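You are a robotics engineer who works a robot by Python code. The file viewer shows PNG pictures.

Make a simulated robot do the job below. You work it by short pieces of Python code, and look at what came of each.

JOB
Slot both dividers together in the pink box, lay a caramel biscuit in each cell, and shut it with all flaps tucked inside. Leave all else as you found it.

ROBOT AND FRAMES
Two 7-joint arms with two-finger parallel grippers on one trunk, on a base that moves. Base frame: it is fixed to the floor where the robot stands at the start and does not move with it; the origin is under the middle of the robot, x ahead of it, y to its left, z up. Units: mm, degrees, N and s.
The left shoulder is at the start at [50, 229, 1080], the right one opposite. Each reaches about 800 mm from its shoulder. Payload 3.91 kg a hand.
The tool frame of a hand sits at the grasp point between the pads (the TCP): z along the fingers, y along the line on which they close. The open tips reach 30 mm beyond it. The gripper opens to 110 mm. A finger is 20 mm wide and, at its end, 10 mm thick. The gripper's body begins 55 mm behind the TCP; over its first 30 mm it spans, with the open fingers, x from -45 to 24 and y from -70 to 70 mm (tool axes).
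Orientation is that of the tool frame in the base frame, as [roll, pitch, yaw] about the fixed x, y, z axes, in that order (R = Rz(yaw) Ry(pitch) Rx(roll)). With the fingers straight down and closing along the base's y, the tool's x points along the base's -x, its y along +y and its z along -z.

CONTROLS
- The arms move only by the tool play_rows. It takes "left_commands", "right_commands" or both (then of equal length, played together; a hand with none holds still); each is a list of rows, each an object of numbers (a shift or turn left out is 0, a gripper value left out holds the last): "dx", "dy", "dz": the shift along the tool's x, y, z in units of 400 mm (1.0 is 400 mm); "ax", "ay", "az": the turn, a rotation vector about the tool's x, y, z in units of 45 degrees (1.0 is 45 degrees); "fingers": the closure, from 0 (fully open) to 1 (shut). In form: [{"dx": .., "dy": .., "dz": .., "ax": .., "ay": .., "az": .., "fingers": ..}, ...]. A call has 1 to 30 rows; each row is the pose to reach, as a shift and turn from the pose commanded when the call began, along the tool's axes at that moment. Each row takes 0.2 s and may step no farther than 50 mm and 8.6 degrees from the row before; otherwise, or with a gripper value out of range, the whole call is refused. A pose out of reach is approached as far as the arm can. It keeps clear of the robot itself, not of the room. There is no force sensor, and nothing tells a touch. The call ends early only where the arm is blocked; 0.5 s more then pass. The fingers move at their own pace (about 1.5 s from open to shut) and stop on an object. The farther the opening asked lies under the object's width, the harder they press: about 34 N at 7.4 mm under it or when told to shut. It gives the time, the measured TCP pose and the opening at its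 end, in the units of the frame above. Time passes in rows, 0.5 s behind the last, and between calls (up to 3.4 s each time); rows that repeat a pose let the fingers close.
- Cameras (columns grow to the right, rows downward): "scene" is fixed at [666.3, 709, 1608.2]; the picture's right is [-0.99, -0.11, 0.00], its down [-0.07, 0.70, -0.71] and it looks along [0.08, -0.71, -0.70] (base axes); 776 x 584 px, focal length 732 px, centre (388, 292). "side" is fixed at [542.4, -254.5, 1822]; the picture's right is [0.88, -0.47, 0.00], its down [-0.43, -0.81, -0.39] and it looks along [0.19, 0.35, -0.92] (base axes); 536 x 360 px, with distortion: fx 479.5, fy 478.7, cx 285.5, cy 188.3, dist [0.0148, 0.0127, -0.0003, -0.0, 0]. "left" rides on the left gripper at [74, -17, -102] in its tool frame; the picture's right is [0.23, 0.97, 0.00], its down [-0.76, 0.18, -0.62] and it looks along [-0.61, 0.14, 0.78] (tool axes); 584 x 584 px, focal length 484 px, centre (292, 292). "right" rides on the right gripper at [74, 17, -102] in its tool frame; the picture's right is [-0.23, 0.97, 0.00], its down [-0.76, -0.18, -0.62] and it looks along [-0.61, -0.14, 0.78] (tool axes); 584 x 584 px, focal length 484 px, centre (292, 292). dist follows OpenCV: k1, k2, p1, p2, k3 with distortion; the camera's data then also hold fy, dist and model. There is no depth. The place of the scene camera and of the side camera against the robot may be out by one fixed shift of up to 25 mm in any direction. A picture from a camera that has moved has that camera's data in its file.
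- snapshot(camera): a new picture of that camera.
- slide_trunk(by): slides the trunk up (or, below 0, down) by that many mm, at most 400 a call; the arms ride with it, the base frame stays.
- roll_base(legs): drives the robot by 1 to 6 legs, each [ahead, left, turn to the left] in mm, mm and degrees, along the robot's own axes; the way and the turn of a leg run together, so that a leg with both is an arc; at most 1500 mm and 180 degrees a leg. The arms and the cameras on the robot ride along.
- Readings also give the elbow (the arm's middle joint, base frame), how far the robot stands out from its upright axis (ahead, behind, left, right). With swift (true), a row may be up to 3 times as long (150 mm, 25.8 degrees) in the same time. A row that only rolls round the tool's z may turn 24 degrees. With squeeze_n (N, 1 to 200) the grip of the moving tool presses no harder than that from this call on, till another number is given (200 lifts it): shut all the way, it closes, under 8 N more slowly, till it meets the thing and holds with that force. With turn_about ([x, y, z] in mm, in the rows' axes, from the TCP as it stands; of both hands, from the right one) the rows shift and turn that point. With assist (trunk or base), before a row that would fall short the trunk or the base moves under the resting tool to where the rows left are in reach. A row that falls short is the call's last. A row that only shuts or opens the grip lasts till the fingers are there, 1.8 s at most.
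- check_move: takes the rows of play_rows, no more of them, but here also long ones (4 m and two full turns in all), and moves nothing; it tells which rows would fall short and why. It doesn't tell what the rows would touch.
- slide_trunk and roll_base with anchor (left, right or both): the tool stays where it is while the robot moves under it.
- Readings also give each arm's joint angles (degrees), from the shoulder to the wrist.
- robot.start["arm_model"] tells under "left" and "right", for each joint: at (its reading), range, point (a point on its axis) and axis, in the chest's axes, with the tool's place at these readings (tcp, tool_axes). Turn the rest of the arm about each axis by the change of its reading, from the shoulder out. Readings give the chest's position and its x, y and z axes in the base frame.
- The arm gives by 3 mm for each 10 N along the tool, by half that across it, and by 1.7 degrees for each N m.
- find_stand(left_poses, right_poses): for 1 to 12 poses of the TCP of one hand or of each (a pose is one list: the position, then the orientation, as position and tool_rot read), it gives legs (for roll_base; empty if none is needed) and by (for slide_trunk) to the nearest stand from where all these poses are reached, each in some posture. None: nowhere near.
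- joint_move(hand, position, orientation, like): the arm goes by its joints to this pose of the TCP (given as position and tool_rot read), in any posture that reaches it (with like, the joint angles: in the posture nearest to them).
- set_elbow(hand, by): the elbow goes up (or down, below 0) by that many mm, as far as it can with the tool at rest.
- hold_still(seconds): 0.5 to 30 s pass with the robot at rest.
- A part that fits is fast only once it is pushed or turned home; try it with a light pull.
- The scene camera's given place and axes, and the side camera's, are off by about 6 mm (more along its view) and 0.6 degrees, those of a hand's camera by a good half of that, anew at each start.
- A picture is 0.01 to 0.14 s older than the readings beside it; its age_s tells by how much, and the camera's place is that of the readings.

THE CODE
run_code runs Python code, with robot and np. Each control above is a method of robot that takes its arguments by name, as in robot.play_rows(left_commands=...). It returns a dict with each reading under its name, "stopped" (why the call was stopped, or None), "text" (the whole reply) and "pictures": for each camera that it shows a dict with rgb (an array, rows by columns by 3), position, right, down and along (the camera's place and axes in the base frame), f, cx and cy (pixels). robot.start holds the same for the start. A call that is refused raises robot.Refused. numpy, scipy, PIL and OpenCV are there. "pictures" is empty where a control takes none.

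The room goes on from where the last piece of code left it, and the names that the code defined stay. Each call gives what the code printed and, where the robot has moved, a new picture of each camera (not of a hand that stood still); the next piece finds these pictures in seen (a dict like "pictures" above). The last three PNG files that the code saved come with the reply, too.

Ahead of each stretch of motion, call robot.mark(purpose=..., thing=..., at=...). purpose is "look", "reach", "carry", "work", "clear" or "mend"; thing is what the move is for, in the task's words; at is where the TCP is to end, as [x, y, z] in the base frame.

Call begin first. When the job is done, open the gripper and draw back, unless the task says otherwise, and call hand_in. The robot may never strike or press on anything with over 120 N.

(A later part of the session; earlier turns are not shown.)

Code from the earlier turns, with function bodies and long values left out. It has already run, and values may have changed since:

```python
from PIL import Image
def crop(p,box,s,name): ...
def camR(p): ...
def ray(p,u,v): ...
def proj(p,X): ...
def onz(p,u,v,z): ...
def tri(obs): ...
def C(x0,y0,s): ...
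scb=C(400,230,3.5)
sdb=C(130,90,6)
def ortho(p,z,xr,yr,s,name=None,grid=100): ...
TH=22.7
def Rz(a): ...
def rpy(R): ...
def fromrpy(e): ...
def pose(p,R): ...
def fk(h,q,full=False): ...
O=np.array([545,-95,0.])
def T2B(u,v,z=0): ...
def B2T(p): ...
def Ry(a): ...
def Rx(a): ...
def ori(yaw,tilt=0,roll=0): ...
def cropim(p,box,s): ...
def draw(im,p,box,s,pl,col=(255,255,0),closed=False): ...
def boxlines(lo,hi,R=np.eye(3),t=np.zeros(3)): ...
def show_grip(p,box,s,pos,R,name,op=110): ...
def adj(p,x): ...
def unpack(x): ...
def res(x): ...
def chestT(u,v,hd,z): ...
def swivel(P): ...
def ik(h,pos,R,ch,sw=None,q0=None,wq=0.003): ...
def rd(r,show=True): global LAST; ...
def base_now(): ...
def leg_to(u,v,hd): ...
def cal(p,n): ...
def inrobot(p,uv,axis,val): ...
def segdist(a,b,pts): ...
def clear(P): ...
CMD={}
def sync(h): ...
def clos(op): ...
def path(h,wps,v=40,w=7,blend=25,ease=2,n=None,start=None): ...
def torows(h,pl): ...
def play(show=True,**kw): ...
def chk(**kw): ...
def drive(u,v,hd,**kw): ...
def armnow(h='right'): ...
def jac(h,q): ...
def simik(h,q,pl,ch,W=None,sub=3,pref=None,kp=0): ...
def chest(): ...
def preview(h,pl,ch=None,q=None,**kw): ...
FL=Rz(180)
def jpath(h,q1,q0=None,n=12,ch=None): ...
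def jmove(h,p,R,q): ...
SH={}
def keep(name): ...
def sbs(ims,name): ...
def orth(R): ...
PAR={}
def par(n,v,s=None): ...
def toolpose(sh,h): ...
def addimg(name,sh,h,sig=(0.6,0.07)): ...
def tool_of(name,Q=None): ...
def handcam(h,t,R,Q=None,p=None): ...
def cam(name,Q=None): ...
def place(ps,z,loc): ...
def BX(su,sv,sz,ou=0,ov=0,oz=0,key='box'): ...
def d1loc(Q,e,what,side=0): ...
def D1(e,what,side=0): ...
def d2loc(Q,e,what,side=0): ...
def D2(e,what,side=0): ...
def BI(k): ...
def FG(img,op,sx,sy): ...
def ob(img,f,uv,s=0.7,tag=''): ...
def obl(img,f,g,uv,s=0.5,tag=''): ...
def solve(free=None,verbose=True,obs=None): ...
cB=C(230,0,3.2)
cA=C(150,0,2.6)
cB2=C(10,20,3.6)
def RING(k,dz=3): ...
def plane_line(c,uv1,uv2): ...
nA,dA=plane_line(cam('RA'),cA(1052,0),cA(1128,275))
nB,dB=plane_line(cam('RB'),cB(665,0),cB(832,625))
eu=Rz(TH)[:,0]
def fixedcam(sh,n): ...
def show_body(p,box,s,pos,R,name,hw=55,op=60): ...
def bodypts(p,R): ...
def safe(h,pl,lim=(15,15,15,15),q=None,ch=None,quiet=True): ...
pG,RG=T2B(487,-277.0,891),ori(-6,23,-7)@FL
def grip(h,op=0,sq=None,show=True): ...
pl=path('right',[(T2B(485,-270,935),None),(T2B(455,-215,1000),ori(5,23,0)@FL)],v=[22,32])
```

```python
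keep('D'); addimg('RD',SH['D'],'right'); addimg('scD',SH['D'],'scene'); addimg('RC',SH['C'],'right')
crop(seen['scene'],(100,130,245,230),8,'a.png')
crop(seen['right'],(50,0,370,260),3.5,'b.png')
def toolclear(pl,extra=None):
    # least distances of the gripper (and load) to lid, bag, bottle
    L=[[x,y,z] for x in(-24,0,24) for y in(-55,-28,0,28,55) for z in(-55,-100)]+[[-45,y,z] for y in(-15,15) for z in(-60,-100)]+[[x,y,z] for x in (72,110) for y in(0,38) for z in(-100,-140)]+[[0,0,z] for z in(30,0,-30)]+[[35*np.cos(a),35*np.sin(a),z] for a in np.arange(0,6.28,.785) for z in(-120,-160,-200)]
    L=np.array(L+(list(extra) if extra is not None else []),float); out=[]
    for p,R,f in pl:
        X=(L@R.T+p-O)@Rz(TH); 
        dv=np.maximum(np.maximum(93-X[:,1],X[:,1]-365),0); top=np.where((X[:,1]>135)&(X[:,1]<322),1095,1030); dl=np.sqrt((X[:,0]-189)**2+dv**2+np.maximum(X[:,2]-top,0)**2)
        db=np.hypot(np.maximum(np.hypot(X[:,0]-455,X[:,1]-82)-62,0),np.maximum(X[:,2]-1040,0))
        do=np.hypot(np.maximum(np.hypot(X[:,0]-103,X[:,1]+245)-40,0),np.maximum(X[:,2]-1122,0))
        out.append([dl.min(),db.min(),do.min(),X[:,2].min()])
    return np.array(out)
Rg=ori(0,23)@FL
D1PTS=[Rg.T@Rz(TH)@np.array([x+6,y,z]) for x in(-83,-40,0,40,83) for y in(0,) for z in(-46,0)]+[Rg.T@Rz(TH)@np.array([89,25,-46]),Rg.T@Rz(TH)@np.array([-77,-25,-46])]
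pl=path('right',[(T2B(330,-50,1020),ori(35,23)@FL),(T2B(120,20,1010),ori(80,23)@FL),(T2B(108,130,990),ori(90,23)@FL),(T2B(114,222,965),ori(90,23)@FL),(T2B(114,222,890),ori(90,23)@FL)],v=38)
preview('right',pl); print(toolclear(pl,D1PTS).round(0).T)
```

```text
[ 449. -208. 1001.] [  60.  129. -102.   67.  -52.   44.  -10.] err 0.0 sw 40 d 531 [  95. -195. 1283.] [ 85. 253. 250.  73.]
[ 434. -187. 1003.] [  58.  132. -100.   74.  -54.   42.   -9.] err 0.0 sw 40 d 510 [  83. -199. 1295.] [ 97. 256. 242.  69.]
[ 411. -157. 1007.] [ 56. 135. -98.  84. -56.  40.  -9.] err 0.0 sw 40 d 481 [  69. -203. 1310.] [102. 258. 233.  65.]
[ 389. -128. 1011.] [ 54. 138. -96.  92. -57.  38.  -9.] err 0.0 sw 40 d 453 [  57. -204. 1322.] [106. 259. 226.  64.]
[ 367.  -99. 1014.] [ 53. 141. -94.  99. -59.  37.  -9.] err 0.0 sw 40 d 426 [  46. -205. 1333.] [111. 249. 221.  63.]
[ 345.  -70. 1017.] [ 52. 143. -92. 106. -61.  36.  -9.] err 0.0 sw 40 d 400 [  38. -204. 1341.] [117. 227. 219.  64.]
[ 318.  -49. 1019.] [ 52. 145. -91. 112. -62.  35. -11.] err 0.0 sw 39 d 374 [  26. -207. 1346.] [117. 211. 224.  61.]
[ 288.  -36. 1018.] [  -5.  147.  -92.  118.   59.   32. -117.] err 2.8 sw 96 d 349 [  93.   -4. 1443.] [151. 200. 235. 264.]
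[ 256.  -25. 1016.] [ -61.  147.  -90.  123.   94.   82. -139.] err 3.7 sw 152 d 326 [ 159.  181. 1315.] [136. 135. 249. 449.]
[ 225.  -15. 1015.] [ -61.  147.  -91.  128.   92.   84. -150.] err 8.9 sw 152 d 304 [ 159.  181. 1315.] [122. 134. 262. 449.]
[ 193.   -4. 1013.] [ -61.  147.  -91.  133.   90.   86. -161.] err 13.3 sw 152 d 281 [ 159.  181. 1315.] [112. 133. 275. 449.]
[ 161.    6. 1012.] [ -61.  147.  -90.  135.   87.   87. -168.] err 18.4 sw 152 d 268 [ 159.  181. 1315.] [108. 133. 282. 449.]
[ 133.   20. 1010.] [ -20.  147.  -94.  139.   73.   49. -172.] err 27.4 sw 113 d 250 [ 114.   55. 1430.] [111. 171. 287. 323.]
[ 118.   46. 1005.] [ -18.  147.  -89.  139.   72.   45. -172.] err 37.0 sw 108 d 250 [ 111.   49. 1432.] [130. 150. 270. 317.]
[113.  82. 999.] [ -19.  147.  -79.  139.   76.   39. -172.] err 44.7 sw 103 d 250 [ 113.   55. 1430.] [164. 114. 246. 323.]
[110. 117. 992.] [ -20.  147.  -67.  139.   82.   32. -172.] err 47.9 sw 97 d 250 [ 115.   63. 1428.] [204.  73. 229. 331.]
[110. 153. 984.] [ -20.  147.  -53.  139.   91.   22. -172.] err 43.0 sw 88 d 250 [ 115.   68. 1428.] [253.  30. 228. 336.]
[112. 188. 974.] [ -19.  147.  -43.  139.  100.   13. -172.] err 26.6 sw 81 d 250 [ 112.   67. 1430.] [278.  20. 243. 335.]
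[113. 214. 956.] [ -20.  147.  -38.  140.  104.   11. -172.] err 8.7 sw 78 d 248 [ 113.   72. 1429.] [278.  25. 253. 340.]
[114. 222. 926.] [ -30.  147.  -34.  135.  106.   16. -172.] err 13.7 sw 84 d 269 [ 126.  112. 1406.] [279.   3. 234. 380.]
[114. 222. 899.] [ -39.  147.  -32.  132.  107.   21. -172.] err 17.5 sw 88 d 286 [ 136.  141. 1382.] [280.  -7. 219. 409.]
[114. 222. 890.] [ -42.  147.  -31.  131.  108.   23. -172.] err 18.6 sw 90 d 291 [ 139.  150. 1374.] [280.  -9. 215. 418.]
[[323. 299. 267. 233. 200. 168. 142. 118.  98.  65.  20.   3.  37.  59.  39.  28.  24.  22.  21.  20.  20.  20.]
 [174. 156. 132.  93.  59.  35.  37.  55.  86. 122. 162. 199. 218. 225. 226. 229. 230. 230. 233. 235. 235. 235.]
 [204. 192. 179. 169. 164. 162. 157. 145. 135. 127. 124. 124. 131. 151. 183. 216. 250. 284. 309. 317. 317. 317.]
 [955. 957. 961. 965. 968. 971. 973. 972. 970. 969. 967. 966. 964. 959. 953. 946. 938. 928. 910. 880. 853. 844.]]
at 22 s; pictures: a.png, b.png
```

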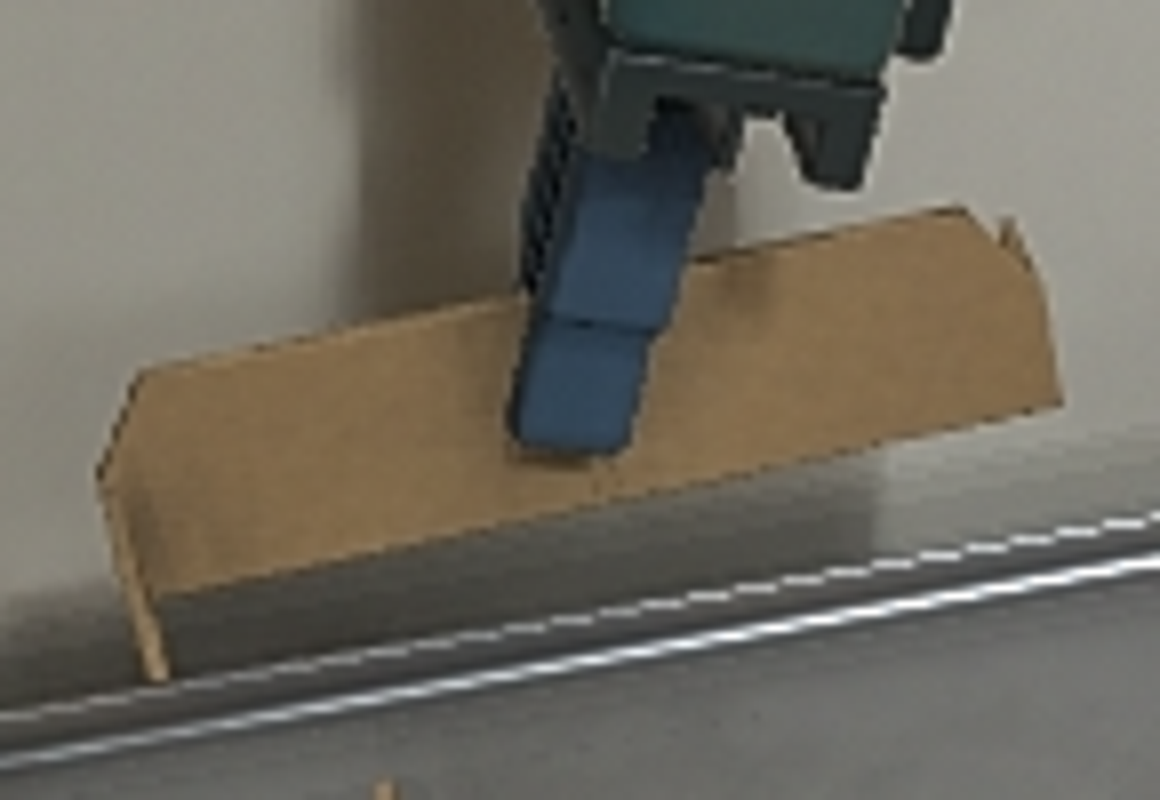

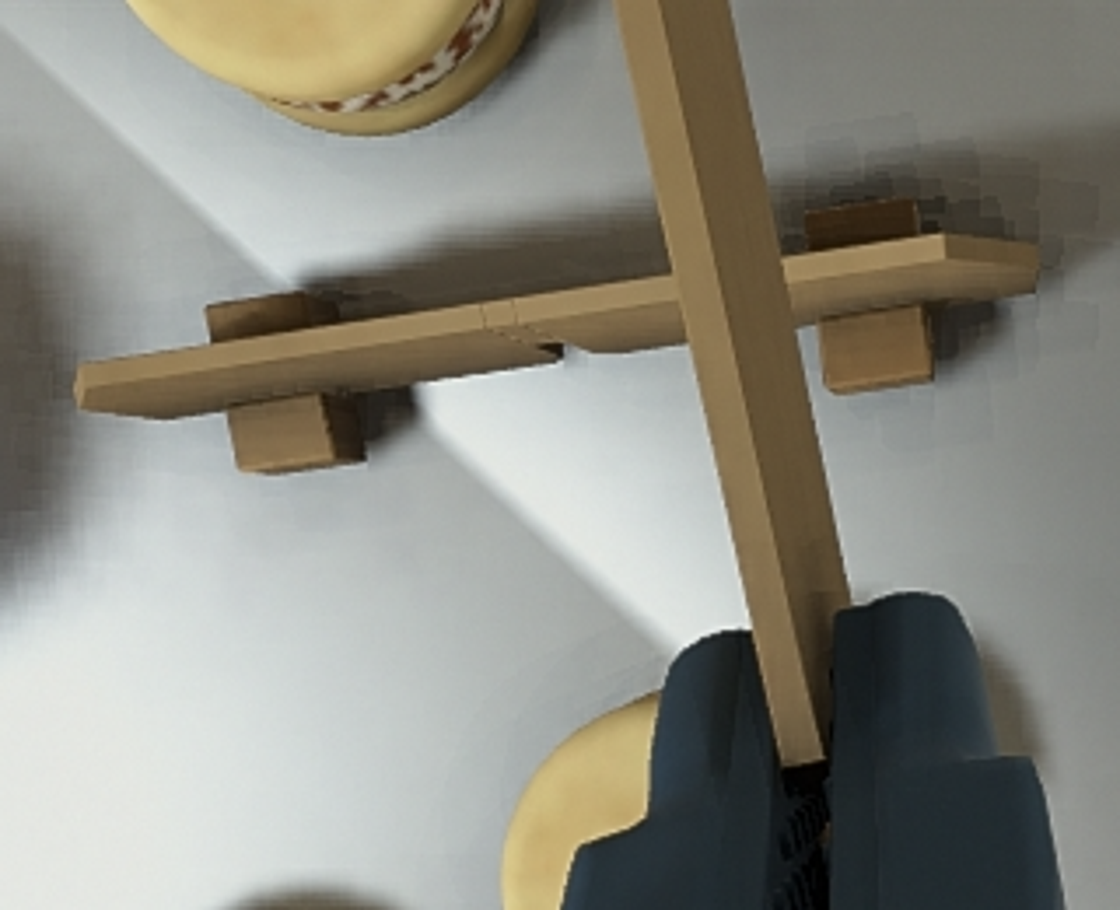

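```python
par('h1',[6,-46,0,0,0],[5,5,4,0.4,0.4])  # along, up, pitch, side, yaw  (in the level frame of the hand)
def d1hand(Q=None):
    Q=Q or PAR; a,zu,pt,sdw,yw=Q['h1']; F=Rg.T@Rz(TH)     # level frame in tool axes
    return F@np.array([a,sdw,zu]),F@Rz(yw)@Ry(pt)
def H1(img,e,what,side=0):
    def f(Q):
        t,R=tool_of(img,Q); o,F=d1hand(Q); return t+R@(o+F@np.array(d1loc(Q,e,what,side),float))
    return f
cS=C(100,130,8); cD=C(50,0,3.5)
ob('scD',H1('RD',1,'cham'),cS(140,371),.5);ob('scD',H1('RD',-1,'cham'),cS(962,208),.5);ob('scD',H1('RD',-1,'endbot',1),cS(1062,405),.5);ob('scD',H1('RD',1,'tipB'),cS(158,682),.6);ob('scD',H1('RD',1,'endtop'),cS(98,475),.7)
obl('scD',H1('RD',1,'endbot',1),H1('RD',-1,'endbot',1),cS(160,597),.4)
obl('RD',H1('RD',1,'cham',1),H1('RD',-1,'cham',1),cD(613,0));obl('RD',H1('RD',1,'cham',1),H1('RD',-1,'cham',1),cD(779,766))
obl('RD',H1('RD',1,'cham',-1),H1('RD',-1,'cham',-1),cD(657,0));obl('RD',H1('RD',1,'cham',-1),H1('RD',-1,'cham',-1),cD(821,760))
obl('RD',H1('RD',1,'endbot',-1),H1('RD',-1,'endbot',-1),cD(727,0));obl('RD',H1('RD',1,'endbot',-1),H1('RD',-1,'endbot',-1),cD(850,603))
ob('RD',D2(0,'slot'),cD(498,313));ob('RD',D2(-1,'cham'),cD(943,246));ob('RD',D2(1,'cham'),cD(85,376),1);ob('RD',D2(-1,'endtop'),cD(1037,256),1)
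# fingers seen by the scene camera
def TP(img,loc): return lambda Q: (lambda t,R: t+R@np.array(loc,float))(*tool_of(img,Q))
c3s=C(510,0,4)
ob('sc',TP('R3',[-10,-30,30]),c3s(158,864),.7,'fs');ob('sc',TP('R3',[-10,40,30]),c3s(407,977),.7,'fs')
solve()
pl=path('right',[(T2B(410,-50,1105),ori(28,23)@FL),(T2B(320,120,1175),ori(65,23)@FL),(T2B(120,218,1180),ori(90,23)@FL),(T2B(112,222,1100),ori(90,23)@FL),(T2B(114,222,965),ori(90,23)@FL),(T2B(114,222,890),ori(90,23)@FL)],v=44)
preview('right',pl); print(toolclear(pl,D1PTS).round(0).T)
```

```text
cost 68.8
shift [-1.24 -1.45  1.41] +- [4.28 4.2  4.1 ]
c_scene [ 0.88 -0.82 -3.49  0.12  0.63 -0.27] +- [4.09 4.11 4.08 0.16 0.11 0.11]
c_side [-1.1   0.57  3.78  0.2   0.16 -0.22] +- [4.26 4.29 4.14 0.28 0.25 0.15]
m_left [ 0.86 -4.25 -1.59  0.3   0.04 -0.1 ] +- [1.45 1.65 2.04 0.31 0.24 0.24]
m_right [-6.72 -0.69  3.65  0.14 -0.17 -0.12] +- [0.81 0.39 1.08 0.11 0.17 0.14]
box [114.   228.52   0.62] +- [0.67 0.69 0.18]
tz [840.05] +- [1.59]
bdim [148.09 181.69  59.35   8.45] +- [0.75 0.88 1.08 0.49]
d1 [ 493.39 -277.11    0.79] +- [0.68 0.54 0.24]
trz [843.92] +- [1.52]
d1dim [166.93  45.5    2.74  24.65  25.16  11.78] +- [0.65 0.57 0.11 0.32 0.78 0.34]
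d2 [ 513.75 -167.37    0.07] +- [0.59 0.56 0.21]
d2dim [137.51  45.2   27.45  12.  ] +- [1.01 1.09 1.47 0.44]
b1 [ 574.7  -144.37] +- [0.8  0.71]
b2 [ 433.51 -177.29] +- [0.66 0.58]
b3 [ 343.04 -176.1 ] +- [1.06 1.25]
b4 [397.53 -79.3 ] +- [0.79 0.75]
bis [29.35 29.9 ] +- [0.18 0.91]
fing [ 9.48  0.78 29.9 ] +- [0.24 0.28 0.66]
h1 [  6.96 -46.81  -0.65   0.15  -0.12] +- [0.73 1.3  0.31 0.22 0.17]
  resid 46 RB  [ 85.   160.56] [-1.72]
  resid 59 R3  [175. 145.] [-0.92 -1.66]
  resid 63 R3  [461.67  78.75] [ 0.11 -3.07]
  resid 64 R3  [434.58  65.83] [-2.06]
  resid 65 R3  [421.67 147.5 ] [1.28]
  resid 82 sc  [481.14 507.43] [0.63 2.23]
  resid 83 sc  [604.   473.43] [-2.32  1.17]
[ 453. -206. 1006.] [  59.  128. -101.   66.  -52.   45.   -9.] err 0.0 sw 40 d 533 [  97. -193. 1284.] [ 86. 253. 251.  75.]
[ 446. -180. 1022.] [ 56. 131. -96.  72. -53.  45.  -8.] err 0.0 sw 39 d 517 [  90. -193. 1299.] [102. 255. 245.  75.]
[ 436. -145. 1045.] [ 53. 133. -91.  78. -54.  46.  -8.] err 0.0 sw 38 d 498 [  81. -191. 1317.] [120. 257. 240.  77.]
[ 426. -109. 1067.] [ 50. 135. -85.  84. -55.  48.  -7.] err 0.0 sw 36 d 481 [  74. -188. 1331.] [135. 258. 239.  80.]
[ 416.  -74. 1089.] [ 48. 137. -79.  88. -55.  50.  -7.] err 0.0 sw 35 d 467 [  69. -184. 1343.] [148. 258. 242.  84.]
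[ 404.  -40. 1108.] [ 46. 138. -74.  92. -55.  52.  -8.] err 0.0 sw 33 d 454 [  66. -181. 1350.] [157. 259. 246.  87.]
[ 388.   -8. 1122.] [ 46. 139. -70.  95. -55.  54. -10.] err 0.0 sw 31 d 441 [  63. -181. 1354.] [161. 259. 252.  87.]
[ 371.   23. 1135.] [ 46. 139. -65.  98. -55.  57. -12.] err 0.0 sw 29 d 429 [  62. -179. 1357.] [164. 254. 259.  89.]
[ 355.   55. 1148.] [ 45. 138. -60. 101. -54.  59. -14.] err 0.0 sw 27 d 420 [  65. -177. 1358.] [165. 247. 268.  91.]
[ 338.   86. 1161.] [ 45. 137. -55. 102. -53.  62. -16.] err 0.0 sw 25 d 413 [  71. -172. 1358.] [166. 242. 278.  96.]
[ 316.  115. 1171.] [ 44. 136. -50. 105. -52.  63. -17.] err 0.0 sw 23 d 403 [  75. -168. 1359.] [167. 237. 291. 100.]
[ 284.  138. 1176.] [ 44. 137. -46. 110. -52.  64. -16.] err 0.0 sw 23 d 382 [  72. -168. 1361.] [169. 228. 305. 100.]
[ 245.  157. 1177.] [ 44. 138. -43. 117. -51.  63. -14.] err 0.0 sw 23 d 355 [  67. -170. 1363.] [172. 218. 322.  98.]
[ 207.  176. 1178.] [ 44. 138. -39. 122. -50.  63. -12.] err 0.0 sw 23 d 330 [  66. -170. 1366.] [174. 213. 341.  98.]
[ 168.  195. 1179.] [ 43. 137. -33. 127. -49.  62. -10.] err 0.0 sw 23 d 307 [  68. -165. 1368.] [178. 214. 363. 103.]
[ 134.  211. 1173.] [ 41. 136. -28. 132. -48.  60.  -7.] err 0.0 sw 24 d 286 [  75. -157. 1372.] [183. 212. 378. 111.]
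[ 117.  219. 1146.] [ 38. 135. -29. 136. -52.  55.  -4.] err 0.0 sw 27 d 265 [  82. -149. 1374.] [187. 190. 369. 119.]
[ 113.  221. 1104.] [ 34. 134. -34. 140. -60.  46.  -1.] err 0.0 sw 31 d 245 [  92. -137. 1376.] [193. 152. 344. 131.]
[ 113.  222. 1061.] [ 28. 132. -39. 143. -70.  37.   4.] err 0.0 sw 35 d 234 [ 107. -116. 1380.] [204. 113. 318. 152.]
[ 113.  222. 1018.] [ 19. 130. -41. 143. -84.  28.  13.] err 0.0 sw 41 d 231 [ 127.  -88. 1379.] [215.  76. 293. 180.]
[114. 222. 975.] [  12.  123.  -44.  142. -104.   26.   28.] err 0.0 sw 42 d 236 [ 154.  -69. 1354.] [211.  45. 272. 199.]
[114. 222. 932.] [  11.  114.  -48.  140. -120.   29.   36.] err 0.0 sw 38 d 248 [ 180.  -67. 1307.] [183.  25. 253. 201.]
[114. 222. 901.] [  10.  107.  -52.  137. -129.   30.   40.] err 0.0 sw 36 d 261 [ 192.  -65. 1273.] [166.  17. 238. 203.]
[114. 222. 890.] [  10.  105.  -53.  136. -132.   31.   41.] err 0.0 sw 35 d 266 [ 195.  -64. 1262.] [161.  16. 233. 204.]
[[ 324.  305.  279.  255.  236.  219.  205.  186.  169.  155.  142.  103.   67.   38.   40.   61.   47.   51.   23.   21.   20.   20.   20.   20.]
 [ 174.  153.  128.   83.   39.   22.   36.   49.   62.   85.  116.  146.  171.  199.  230.  256.  264.  261.  249.  241.  236.  235.  235.  235.]
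 [ 209.  210.  218.  230.  239.  246.  253.  262.  274.  289.  302.  307.  309.  316.  328.  340.  348.  349.  335.  324.  318.  317.  317.  317.]
 [ 960.  976.  999. 1021. 1043. 1062. 1076. 1089. 1102. 1115. 1125. 1130. 1131. 1132. 1133. 1127. 1100. 1058. 1015.  972.  929.  886.  855.  844.]]
at 22 s; pictures: none, as the robot has not moved
```

```python
s_,d_=cam('sc'),cam('sd')
n1,e1=plane_line(s_,scb(175,75),scb(335,375)); n2,e2=plane_line(d_,sdb(345,95),sdb(660,320)); ev=Rz(TH)[:,1]
for v in(170,290): print('front flap top',B2T(np.linalg.solve(np.array([n1,n2,ev]),[e1,e2,ev@T2B(0,v)])))
def d1target(du=0.5,dv=0,dz=0):
    o,F=d1hand(); b=PAR['box']; Rw=Rz(TH+b[2]+90); R=Rw@F.T
    return place(b,PAR['tz'][0]+3+dz,[du,dv,0])-R@o,R
pT,RT=d1target(dz=72); print(B2T(pT))
pl=path('right',[(T2B(400,-60,1115),ori(28,23)@FL),(T2B(320,120,1178),ori(65,23)@FL),(T2B(110,228,1182),RT),(T2B(102,238,1080),RT),(T2B(103,230,1000),RT),(pT,RT)],v=[44,44,44,42,36,25])
ok=safe('right',pl); tc=toolclear(pl,D1PTS); print(tc.min(0)); 
rr=robot.check_move(right_commands=torows('right',pl)); print(rr['text'])
if ok and tc[:,:3].min()>15 and 'every row is in reach' in rr['text']: r=play(right=pl); armnow()
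```

```text
front flap top [ 190.35  170.   1101.08]
front flap top [ 189.82  290.   1098.58]
[114.73 222.09 961.93]
min clear [ 87.  36. 247.  74.] max err 0.0 q end [   5.  124.  -41.  141. -110.   22.   32.] sw 45
[ 18.49  31.34 208.08 914.93]
every row is in reach
t 26.8 stopped None
left T [-381.77  546.78 1120.6 ] rot [-180.0, 0.1, -87.1] op 109.9 q [82.1, 46.4, -58.9, 107.5, 92.4, -115.8, 60.1] elb [-644.  480. 1177.]
right T [115.74 221.49 962.2 ] rot [-179.8, -22.4, 113.1] op 2.6 q [15.0, 118.0, -47.7, 140.8, -107.8, 29.2, 26.8] elb [ 166.  -78. 1330.]
base T [-320.23   69.13] 70.1 chest [-322.1    70.35 1199.7 ] out [474.0, 295.0, 514.0, 580.0]
right meas-cmd [ 1.01 -0.6   0.27] [-0.03  0.19 -0.26]
shoulder [ -90.   39. 1200.] wrist [ 118.  149. 1138.] swivel 38 d 242 clear bottle,lid,bag,wall [192.  34. 263. 192.]
at 27 s; pictures: scene, right, side
```

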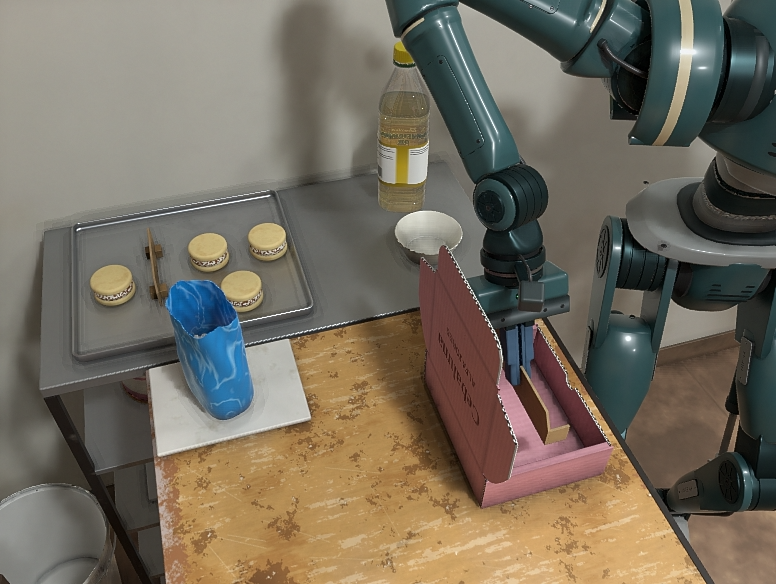

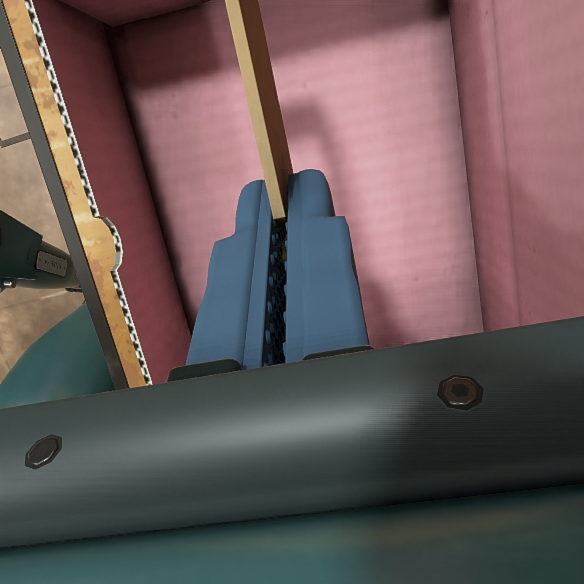

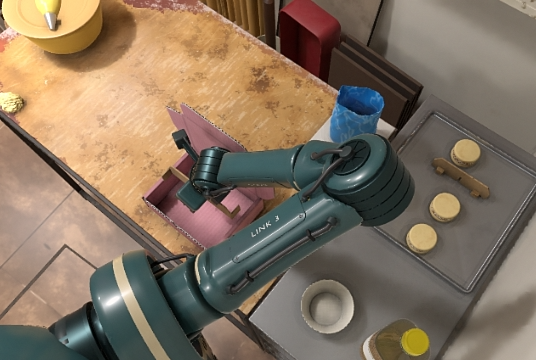

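```python
keep('E'); addimg('RE',SH['E'],'right'); addimg('scE',SH['E'],'scene'); addimg('sdE',SH['E'],'side')
def box_lines(key='box'):
    L=[]
    for sz in(1,2): L.append([BX(a,b,sz,key=key)(PAR) for a,b in[(1,1),(1,-1),(-1,-1),(-1,1),(1,1)]])
    L+= [[BX(a,b,1,key=key)(PAR),BX(a,b,2,key=key)(PAR)] for a in(1,-1) for b in(1,-1)]
    return [np.array(l) for l in L]
def d1_lines(f):
    return [np.array([f(e,w)(PAR) for e,w in[(1,'endbot'),(1,'endtop'),(1,'cham'),(-1,'cham'),(-1,'endtop'),(-1,'endbot'),(1,'endbot')]])]+[np.array([f(e,w)(PAR) for w in('endtop','tipT','tipB','endbot')]) for e in(1,-1)]
def overlay(img,box,s,lines,name=None,c=None,col=(0,255,0)):
    c=c or cam(img); im=cropim(c,box,s)
    for l in lines:
        l=np.array(l); 
        if (((l-c['position'])@c['along'])>5).all(): draw(im,c,box,s,l,col)
    if name: Image.fromarray(im).save(name)
    return im
LN=box_lines()+d1_lines(lambda e,w:H1('RE',e,w))
overlay('RE',(0,0,584,400),2,LN,'a.png');overlay('scE',(480,320,630,510),5.5,LN,'b.png');overlay('sdE',(135,140,275,270),7,LN,'c.png');
```

```text
at 27 s; pictures: a.png, b.png, c.png
```

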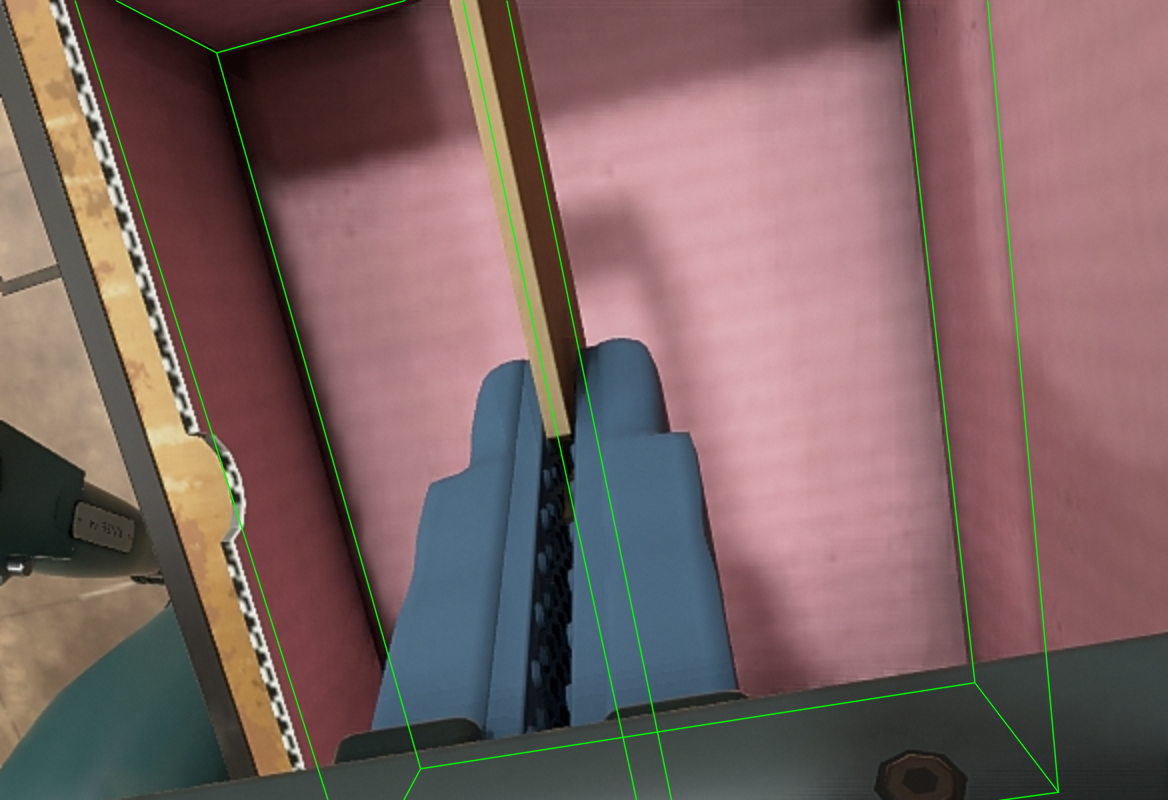

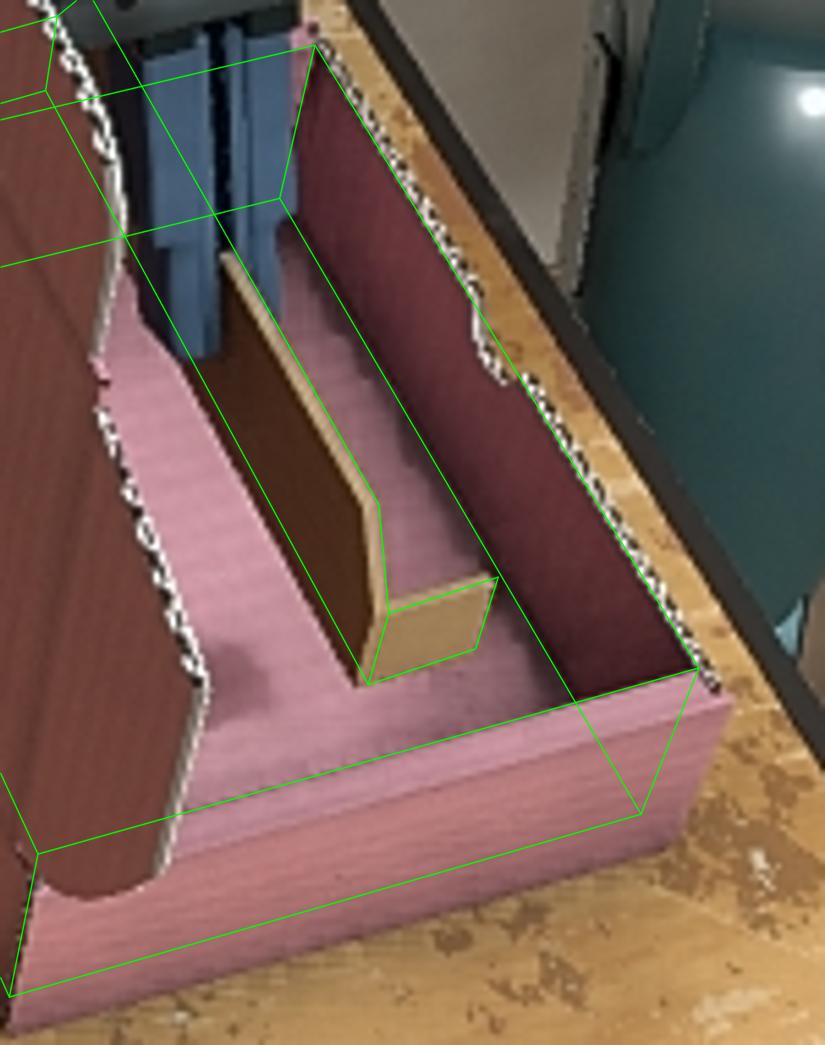

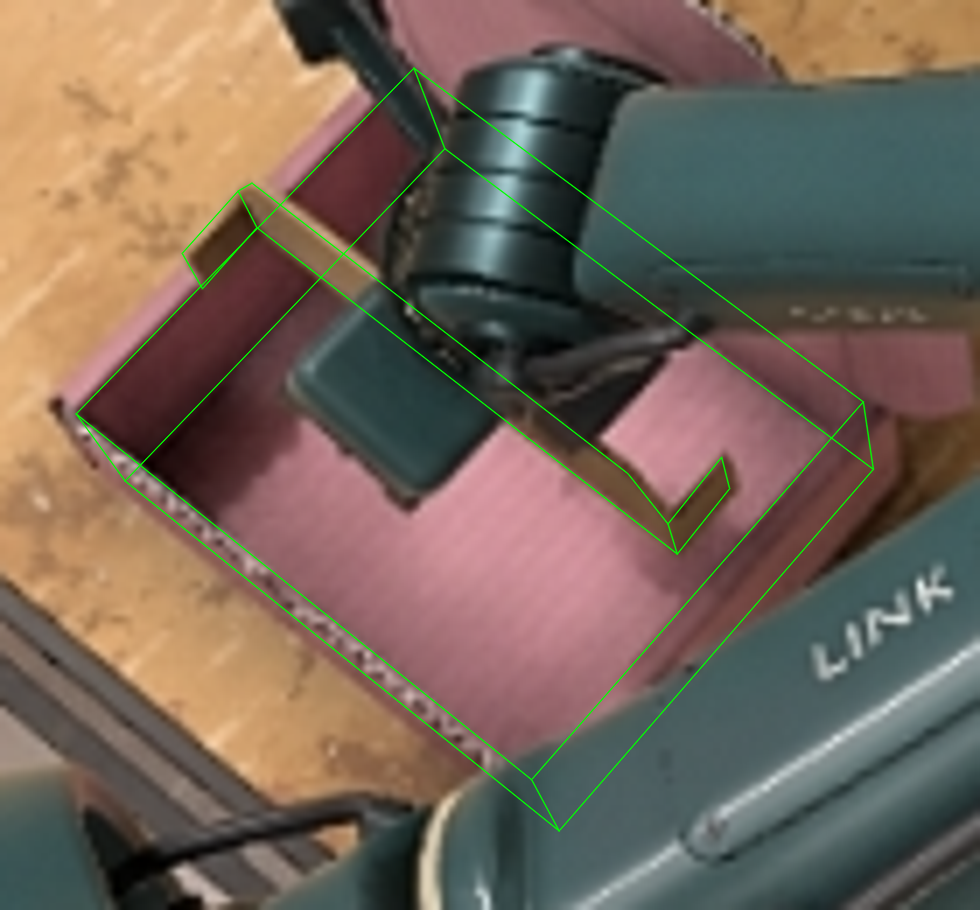

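```python
cE=C(0,0,2); cSE=C(480,320,5.5)
ob('RE',BX(-1,1,1),cE(218,53),1.2);obl('RE',BX(1,1,1),BX(1,-1,1),cE(901,52),.8);obl('RE',BX(1,1,1),BX(1,-1,1),cE(964,640),.8);obl('RE',BX(-1,1,1),BX(-1,-1,1),cE(383,672),1)
obl('RE',BX(-1,1,2),BX(-1,-1,2),cE(69,0),1.5);obl('RE',BX(-1,1,2),BX(-1,-1,2),cE(304,762),1.5)
ob('scE',H1('RE',1,'cham'),cSE(371,503),.6);ob('scE',H1('RE',1,'endbot',-1),cSE(356,687),.6);ob('scE',H1('RE',1,'tipB',1),cSE(473,651),.6)
solve()
pT,RT=d1target(du=0.8,dz=0.3); 
t,R=tool_of('RE'); off=t-CMD['right'][0]; print('true-cmd',Rz(-TH)@off, B2T(pT))
pT=pT-0.7*off
pl=path('right',[(pT+[0,0,45],RT),(pT+[0,0,8],RT),(pT,RT)],v=[22,22,8])
if safe('right',pl,lim=(15,5,15,15)): r=play(right=pl); armnow()
```

```text
cost 75.7
shift [-2.03 -1.39  1.36] +- [4.23 4.19 4.07]
c_scene [ 0.58 -1.14 -3.41  0.13  0.61 -0.22] +- [4.07 4.12 4.06 0.16 0.1  0.1 ]
c_side [-0.94  0.9   3.69  0.17  0.13 -0.21] +- [4.25 4.29 4.12 0.27 0.25 0.14]
m_left [ 0.67 -4.48 -1.55  0.3   0.08 -0.02] +- [1.42 1.59 2.01 0.31 0.24 0.23]
m_right [-7.07 -0.67  3.93  0.18 -0.09 -0.18] +- [0.76 0.36 0.96 0.1  0.14 0.14]
box [113.48 228.26   0.48] +- [0.46 0.5  0.16]
tz [840.05] +- [1.28]
bdim [147.98 181.31  59.79   8.44] +- [0.67 0.78 0.9  0.49]
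d1 [ 493.55 -277.03    0.84] +- [0.59 0.51 0.24]
trz [843.73] +- [1.31]
d1dim [166.82  45.5    2.72  24.66  25.12  11.8 ] +- [0.59 0.52 0.11 0.3  0.77 0.31]
d2 [ 513.76 -167.32    0.13] +- [0.52 0.55 0.2 ]
d2dim [137.41  45.17  27.47  11.99] +- [0.98 1.07 1.45 0.44]
b1 [ 574.68 -144.22] +- [0.7  0.69]
b2 [ 433.56 -177.31] +- [0.6  0.57]
b3 [ 342.93 -176.12] +- [1.02 1.24]
b4 [397.46 -79.39] +- [0.74 0.73]
bis [29.35 29.86] +- [0.18 0.89]
fing [ 9.46  0.7  29.89] +- [0.23 0.26 0.64]
h1 [  6.72 -46.9   -0.72   0.11  -0.05] +- [0.57 1.02 0.29 0.21 0.17]
  resid 46 RB  [ 85.   160.56] [-1.69]
  resid 59 R3  [175. 145.] [-0.94 -2.12]
  resid 63 R3  [461.67  78.75] [ 0.29 -2.65]
  resid 64 R3  [434.58  65.83] [-2.21]
  resid 65 R3  [421.67 147.5 ] [1.13]
  resid 83 sc  [604.   473.43] [-2.57  1.04]
true-cmd [ 0.51 -0.52  0.11] [114.45 222.14 890.33]
min clear [158.  15. 232. 193.] max err 0.0 q end [  13.  104.  -55.  135. -130.   32.   38.] sw 33
t 28.5 stopped None
left T [-381.86  546.82 1120.7 ] rot [-180.0, 0.1, -87.1] op 109.9 q [82.1, 46.4, -58.9, 107.4, 92.4, -115.8, 60.1] elb [-644.  480. 1177.]
right T [114.93 221.62 890.  ] rot [-179.9, -22.4, 113.1] op 2.6 q [13.7, 104.0, -56.1, 135.4, -129.4, 31.9, 37.2] elb [ 194.  -67. 1261.]
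base T [-320.23   69.13] 70.1 chest [-322.33   70.34 1199.6 ] out [474.0, 295.0, 514.0, 600.0]
right meas-cmd [ 0.84 -0.89 -0.26] [ 0.08  0.13 -0.09]
shoulder [ -90.   39. 1200.] wrist [ 116.  149. 1066.] swivel 34 d 269 clear bottle,lid,bag,wall [157.  15. 232. 201.]
at 28 s; pictures: scene, right, side
```

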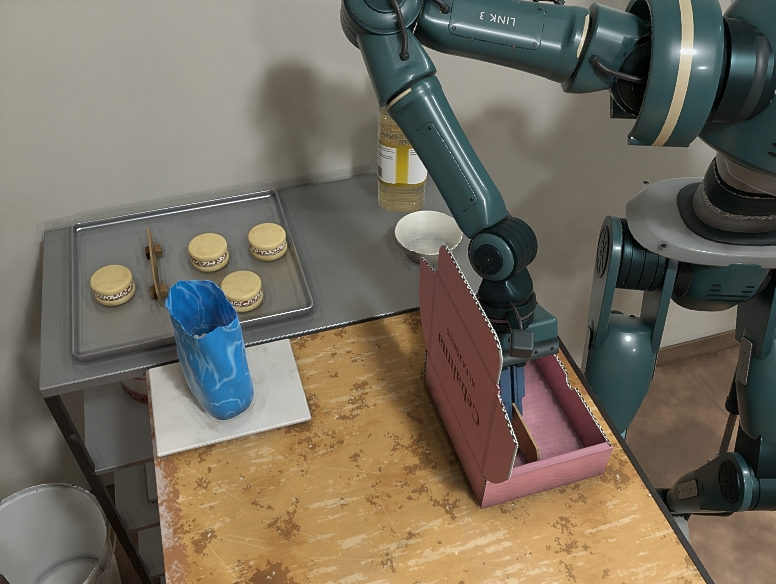

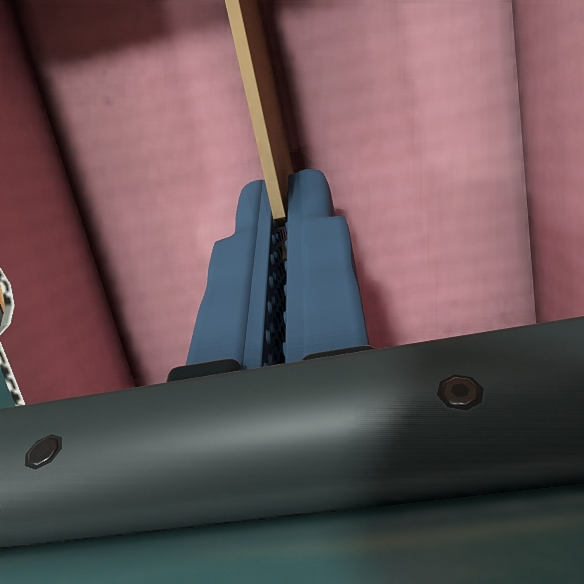

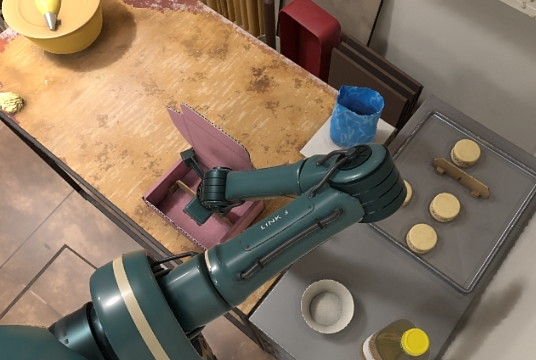

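```python
keep('F')
robot.mark(purpose='clear',thing='first divider',at=[float(x) for x in T2B(106,225,1040)])
r=grip('right',24,show=False)
p0,R0=CMD['right']
pl=path('right',[(p0+[0,0,45],None),(T2B(104,232,1045),ori(90,14)@FL)],v=[25,36])
ok=safe('right',pl,lim=(15,5,15,15)); print(toolclear(pl).min(0))
if ok: r=play(right=pl); armnow()
```

```text
min clear [159.  16. 235. 183.] max err 0.0 q end [ 20. 121. -27. 140. -78.  52.  16.] sw 29
[ 19.36 234.61 319.51 868.56]
t 31.1 stopped None
left T [-381.64  546.83 1120.7 ] rot [-180.0, 0.1, -87.1] op 109.9 q [82.2, 46.4, -58.9, 107.4, 92.4, -115.8, 60.1] elb [-644.  480. 1177.]
right T [ 104.71  230.88 1045.2 ] rot [-179.7, -14.0, 112.7] op 23.4 q [19.3, 122.3, -27.4, 140.1, -76.5, 50.6, 15.1] elb [ 148.  -85. 1354.]
base T [-320.23   69.13] 70.1 chest [-322.16   70.48 1199.5 ] out [474.0, 295.0, 514.0, 570.0]
right meas-cmd [ 0.71 -1.12  0.2 ] [-0.11  0.27  0.07]
shoulder [ -90.   40. 1199.] wrist [ 106.  186. 1229.] swivel 30 d 246 clear bottle,lid,bag,wall [202. 110. 325. 184.]
at 31 s; pictures: scene, right, side
```

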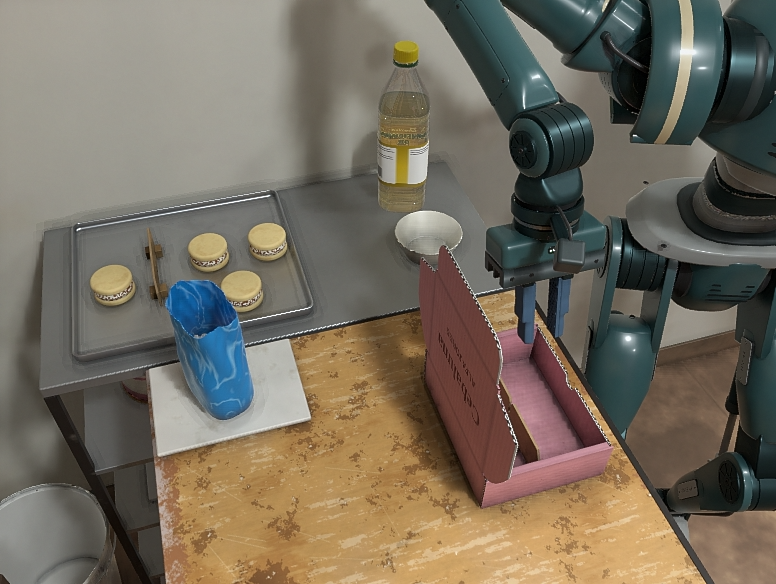

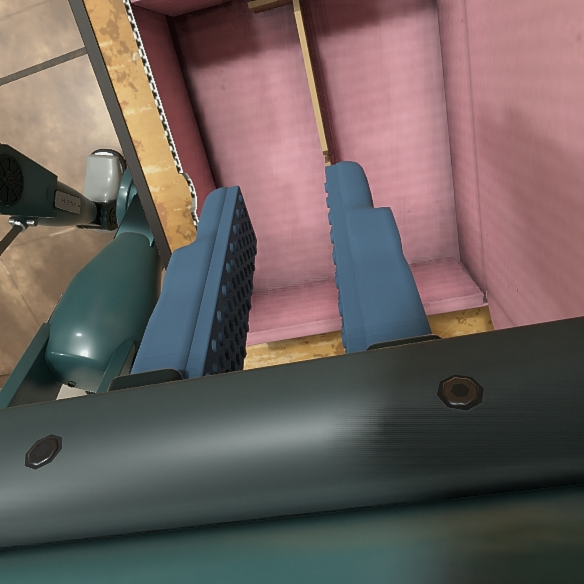

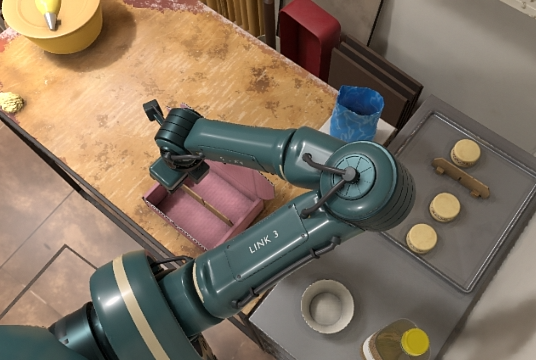

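```python
keep('G'); addimg('RG',SH['G'],'right')
par('e1',[114.4,228.3,90.5],[3,3,2])
def E1(e,what,side=0): return lambda Q: place(Q['e1'],Q['tz'][0]+3,d1loc(Q,e,what,side))
LN=box_lines()+d1_lines(E1)
overlay('RG',(120,0,500,360),3,LN,'a.png'); crop(seen['right'],(230,0,370,180),6,'b.png')
# holder blocks
for nm,o in {'left near block, top left-near':[(cam('RB'),*cB2(329,816)),(cam('RA'),*cA(176,260)),(cam('RD'),*cD(238,469))],'left near block, top right-near':[(cam('RB'),*cB2(405,791)),(cam('RA'),*cA(222,227)),(cam('RD'),*cD(335,459))],'left far block':[(cam('RB'),*cB2(272,684)),(cam('RA'),*cA(124,181)),(cam('RD'),*cD(205,306))]}.items():
    X,e=tri(o); print(nm,B2T(X),e)
pl=path('right',[(T2B(106,232,1175),ori(-90,0)),(T2B(310,150,1178),ori(-90,8)),(T2B(450,-30,1140),ori(-90,15))],v=44)
o=preview('right',pl); print(toolclear(pl).min(0))
ch2=chestT(-322,10,70.1,1150)
pD2,RD2=T2B(513.8,-140,896),ori(-90,20,0)
for lean in(3,-3): print(lean,B2T(pD2+ori(-90,20,lean)@[0,0,-190]))
```

```text
left near block, top left-near [ 501.92 -114.38  855.35] [0.21 0.21 0.34]
left near block, top right-near [ 501.83 -129.91  856.6 ] [0.27 0.42 0.18]
left far block [ 525.09 -113.5   853.68] [0.19 0.46 0.51]
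[ 104.  232. 1055.] [ 19. 123. -25. 140. -74.  53.  15.] err 0.0 sw 29 d 249 [ 148.  -84. 1357.] [204. 121. 333. 184.]
[ 105.  232. 1085.] [ 19. 124. -18. 137. -66.  61.  12.] err 0.0 sw 28 d 262 [ 143.  -84. 1364.] [209. 148. 351. 184.]
[ 105.  232. 1127.] [ 17. 126.  -8. 132. -57.  71.  10.] err 0.0 sw 28 d 287 [ 136.  -78. 1377.] [219. 189. 379. 190.]
[ 113.  229. 1160.] [ 15. 128.  -3. 126. -52.  79.   6.] err 0.0 sw 29 d 313 [ 128.  -73. 1390.] [228. 219. 397. 195.]
[ 139.  219. 1175.] [ 17. 128.  -5. 121. -51.  84.   1.] err 0.0 sw 27 d 337 [ 127.  -77. 1389.] [226. 227. 393. 191.]
[ 177.  203. 1176.] [ 19. 127. -11. 116. -54.  88.  -6.] err 0.0 sw 25 d 359 [ 131.  -84. 1379.] [218. 224. 373. 184.]
[ 216.  188. 1177.] [ 20. 126. -15. 110. -57.  91. -13.] err 0.0 sw 24 d 385 [ 135.  -87. 1372.] [213. 225. 352. 181.]
[ 255.  172. 1177.] [ 20. 125. -18. 103. -59.  93. -19.] err 0.0 sw 23 d 412 [ 140.  -86. 1367.] [210. 228. 333. 182.]
[ 293.  155. 1177.] [ 19. 123. -20.  96. -62.  95. -26.] err 0.0 sw 23 d 440 [ 145.  -83. 1362.] [208. 232. 314. 185.]
[ 324.  130. 1174.] [ 20. 122. -24.  90. -64.  96. -33.] err 0.0 sw 23 d 460 [ 148.  -85. 1356.] [203. 235. 296. 183.]
[ 350.   98. 1167.] [ 22. 122. -29.  85. -67.  97. -39.] err 0.0 sw 23 d 475 [ 148.  -91. 1350.] [195. 236. 277. 177.]
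[ 375.   66. 1160.] [ 24. 121. -34.  80. -69.  96. -46.] err 0.0 sw 24 d 492 [ 149.  -95. 1345.] [188. 236. 261. 173.]
[ 401.   33. 1153.] [ 24. 120. -38.  74. -71.  96. -53.] err 0.0 sw 25 d 511 [ 153.  -96. 1338.] [183. 233. 248. 172.]
[ 426.    1. 1147.] [ 23. 118. -40.  66. -73.  96. -59.] err 0.0 sw 26 d 532 [ 159.  -93. 1330.] [179. 229. 239. 175.]
[ 444.  -22. 1142.] [ 22. 116. -41.  60. -74.  95. -65.] err 0.0 sw 26 d 549 [ 166.  -88. 1321.] [177. 224. 235. 180.]
[ 450.  -30. 1140.] [ 21. 115. -41.  57. -75.  95. -67.] err 0.0 sw 26 d 554 [ 168.  -86. 1318.] [176. 222. 234. 182.]
[  31.03   83.31  326.55 1026.  ]
3 [ 503.86  -75.11 1074.3 ]
-3 [ 523.74  -75.11 1074.3 ]
at 31 s; pictures: a.png, b.png
```

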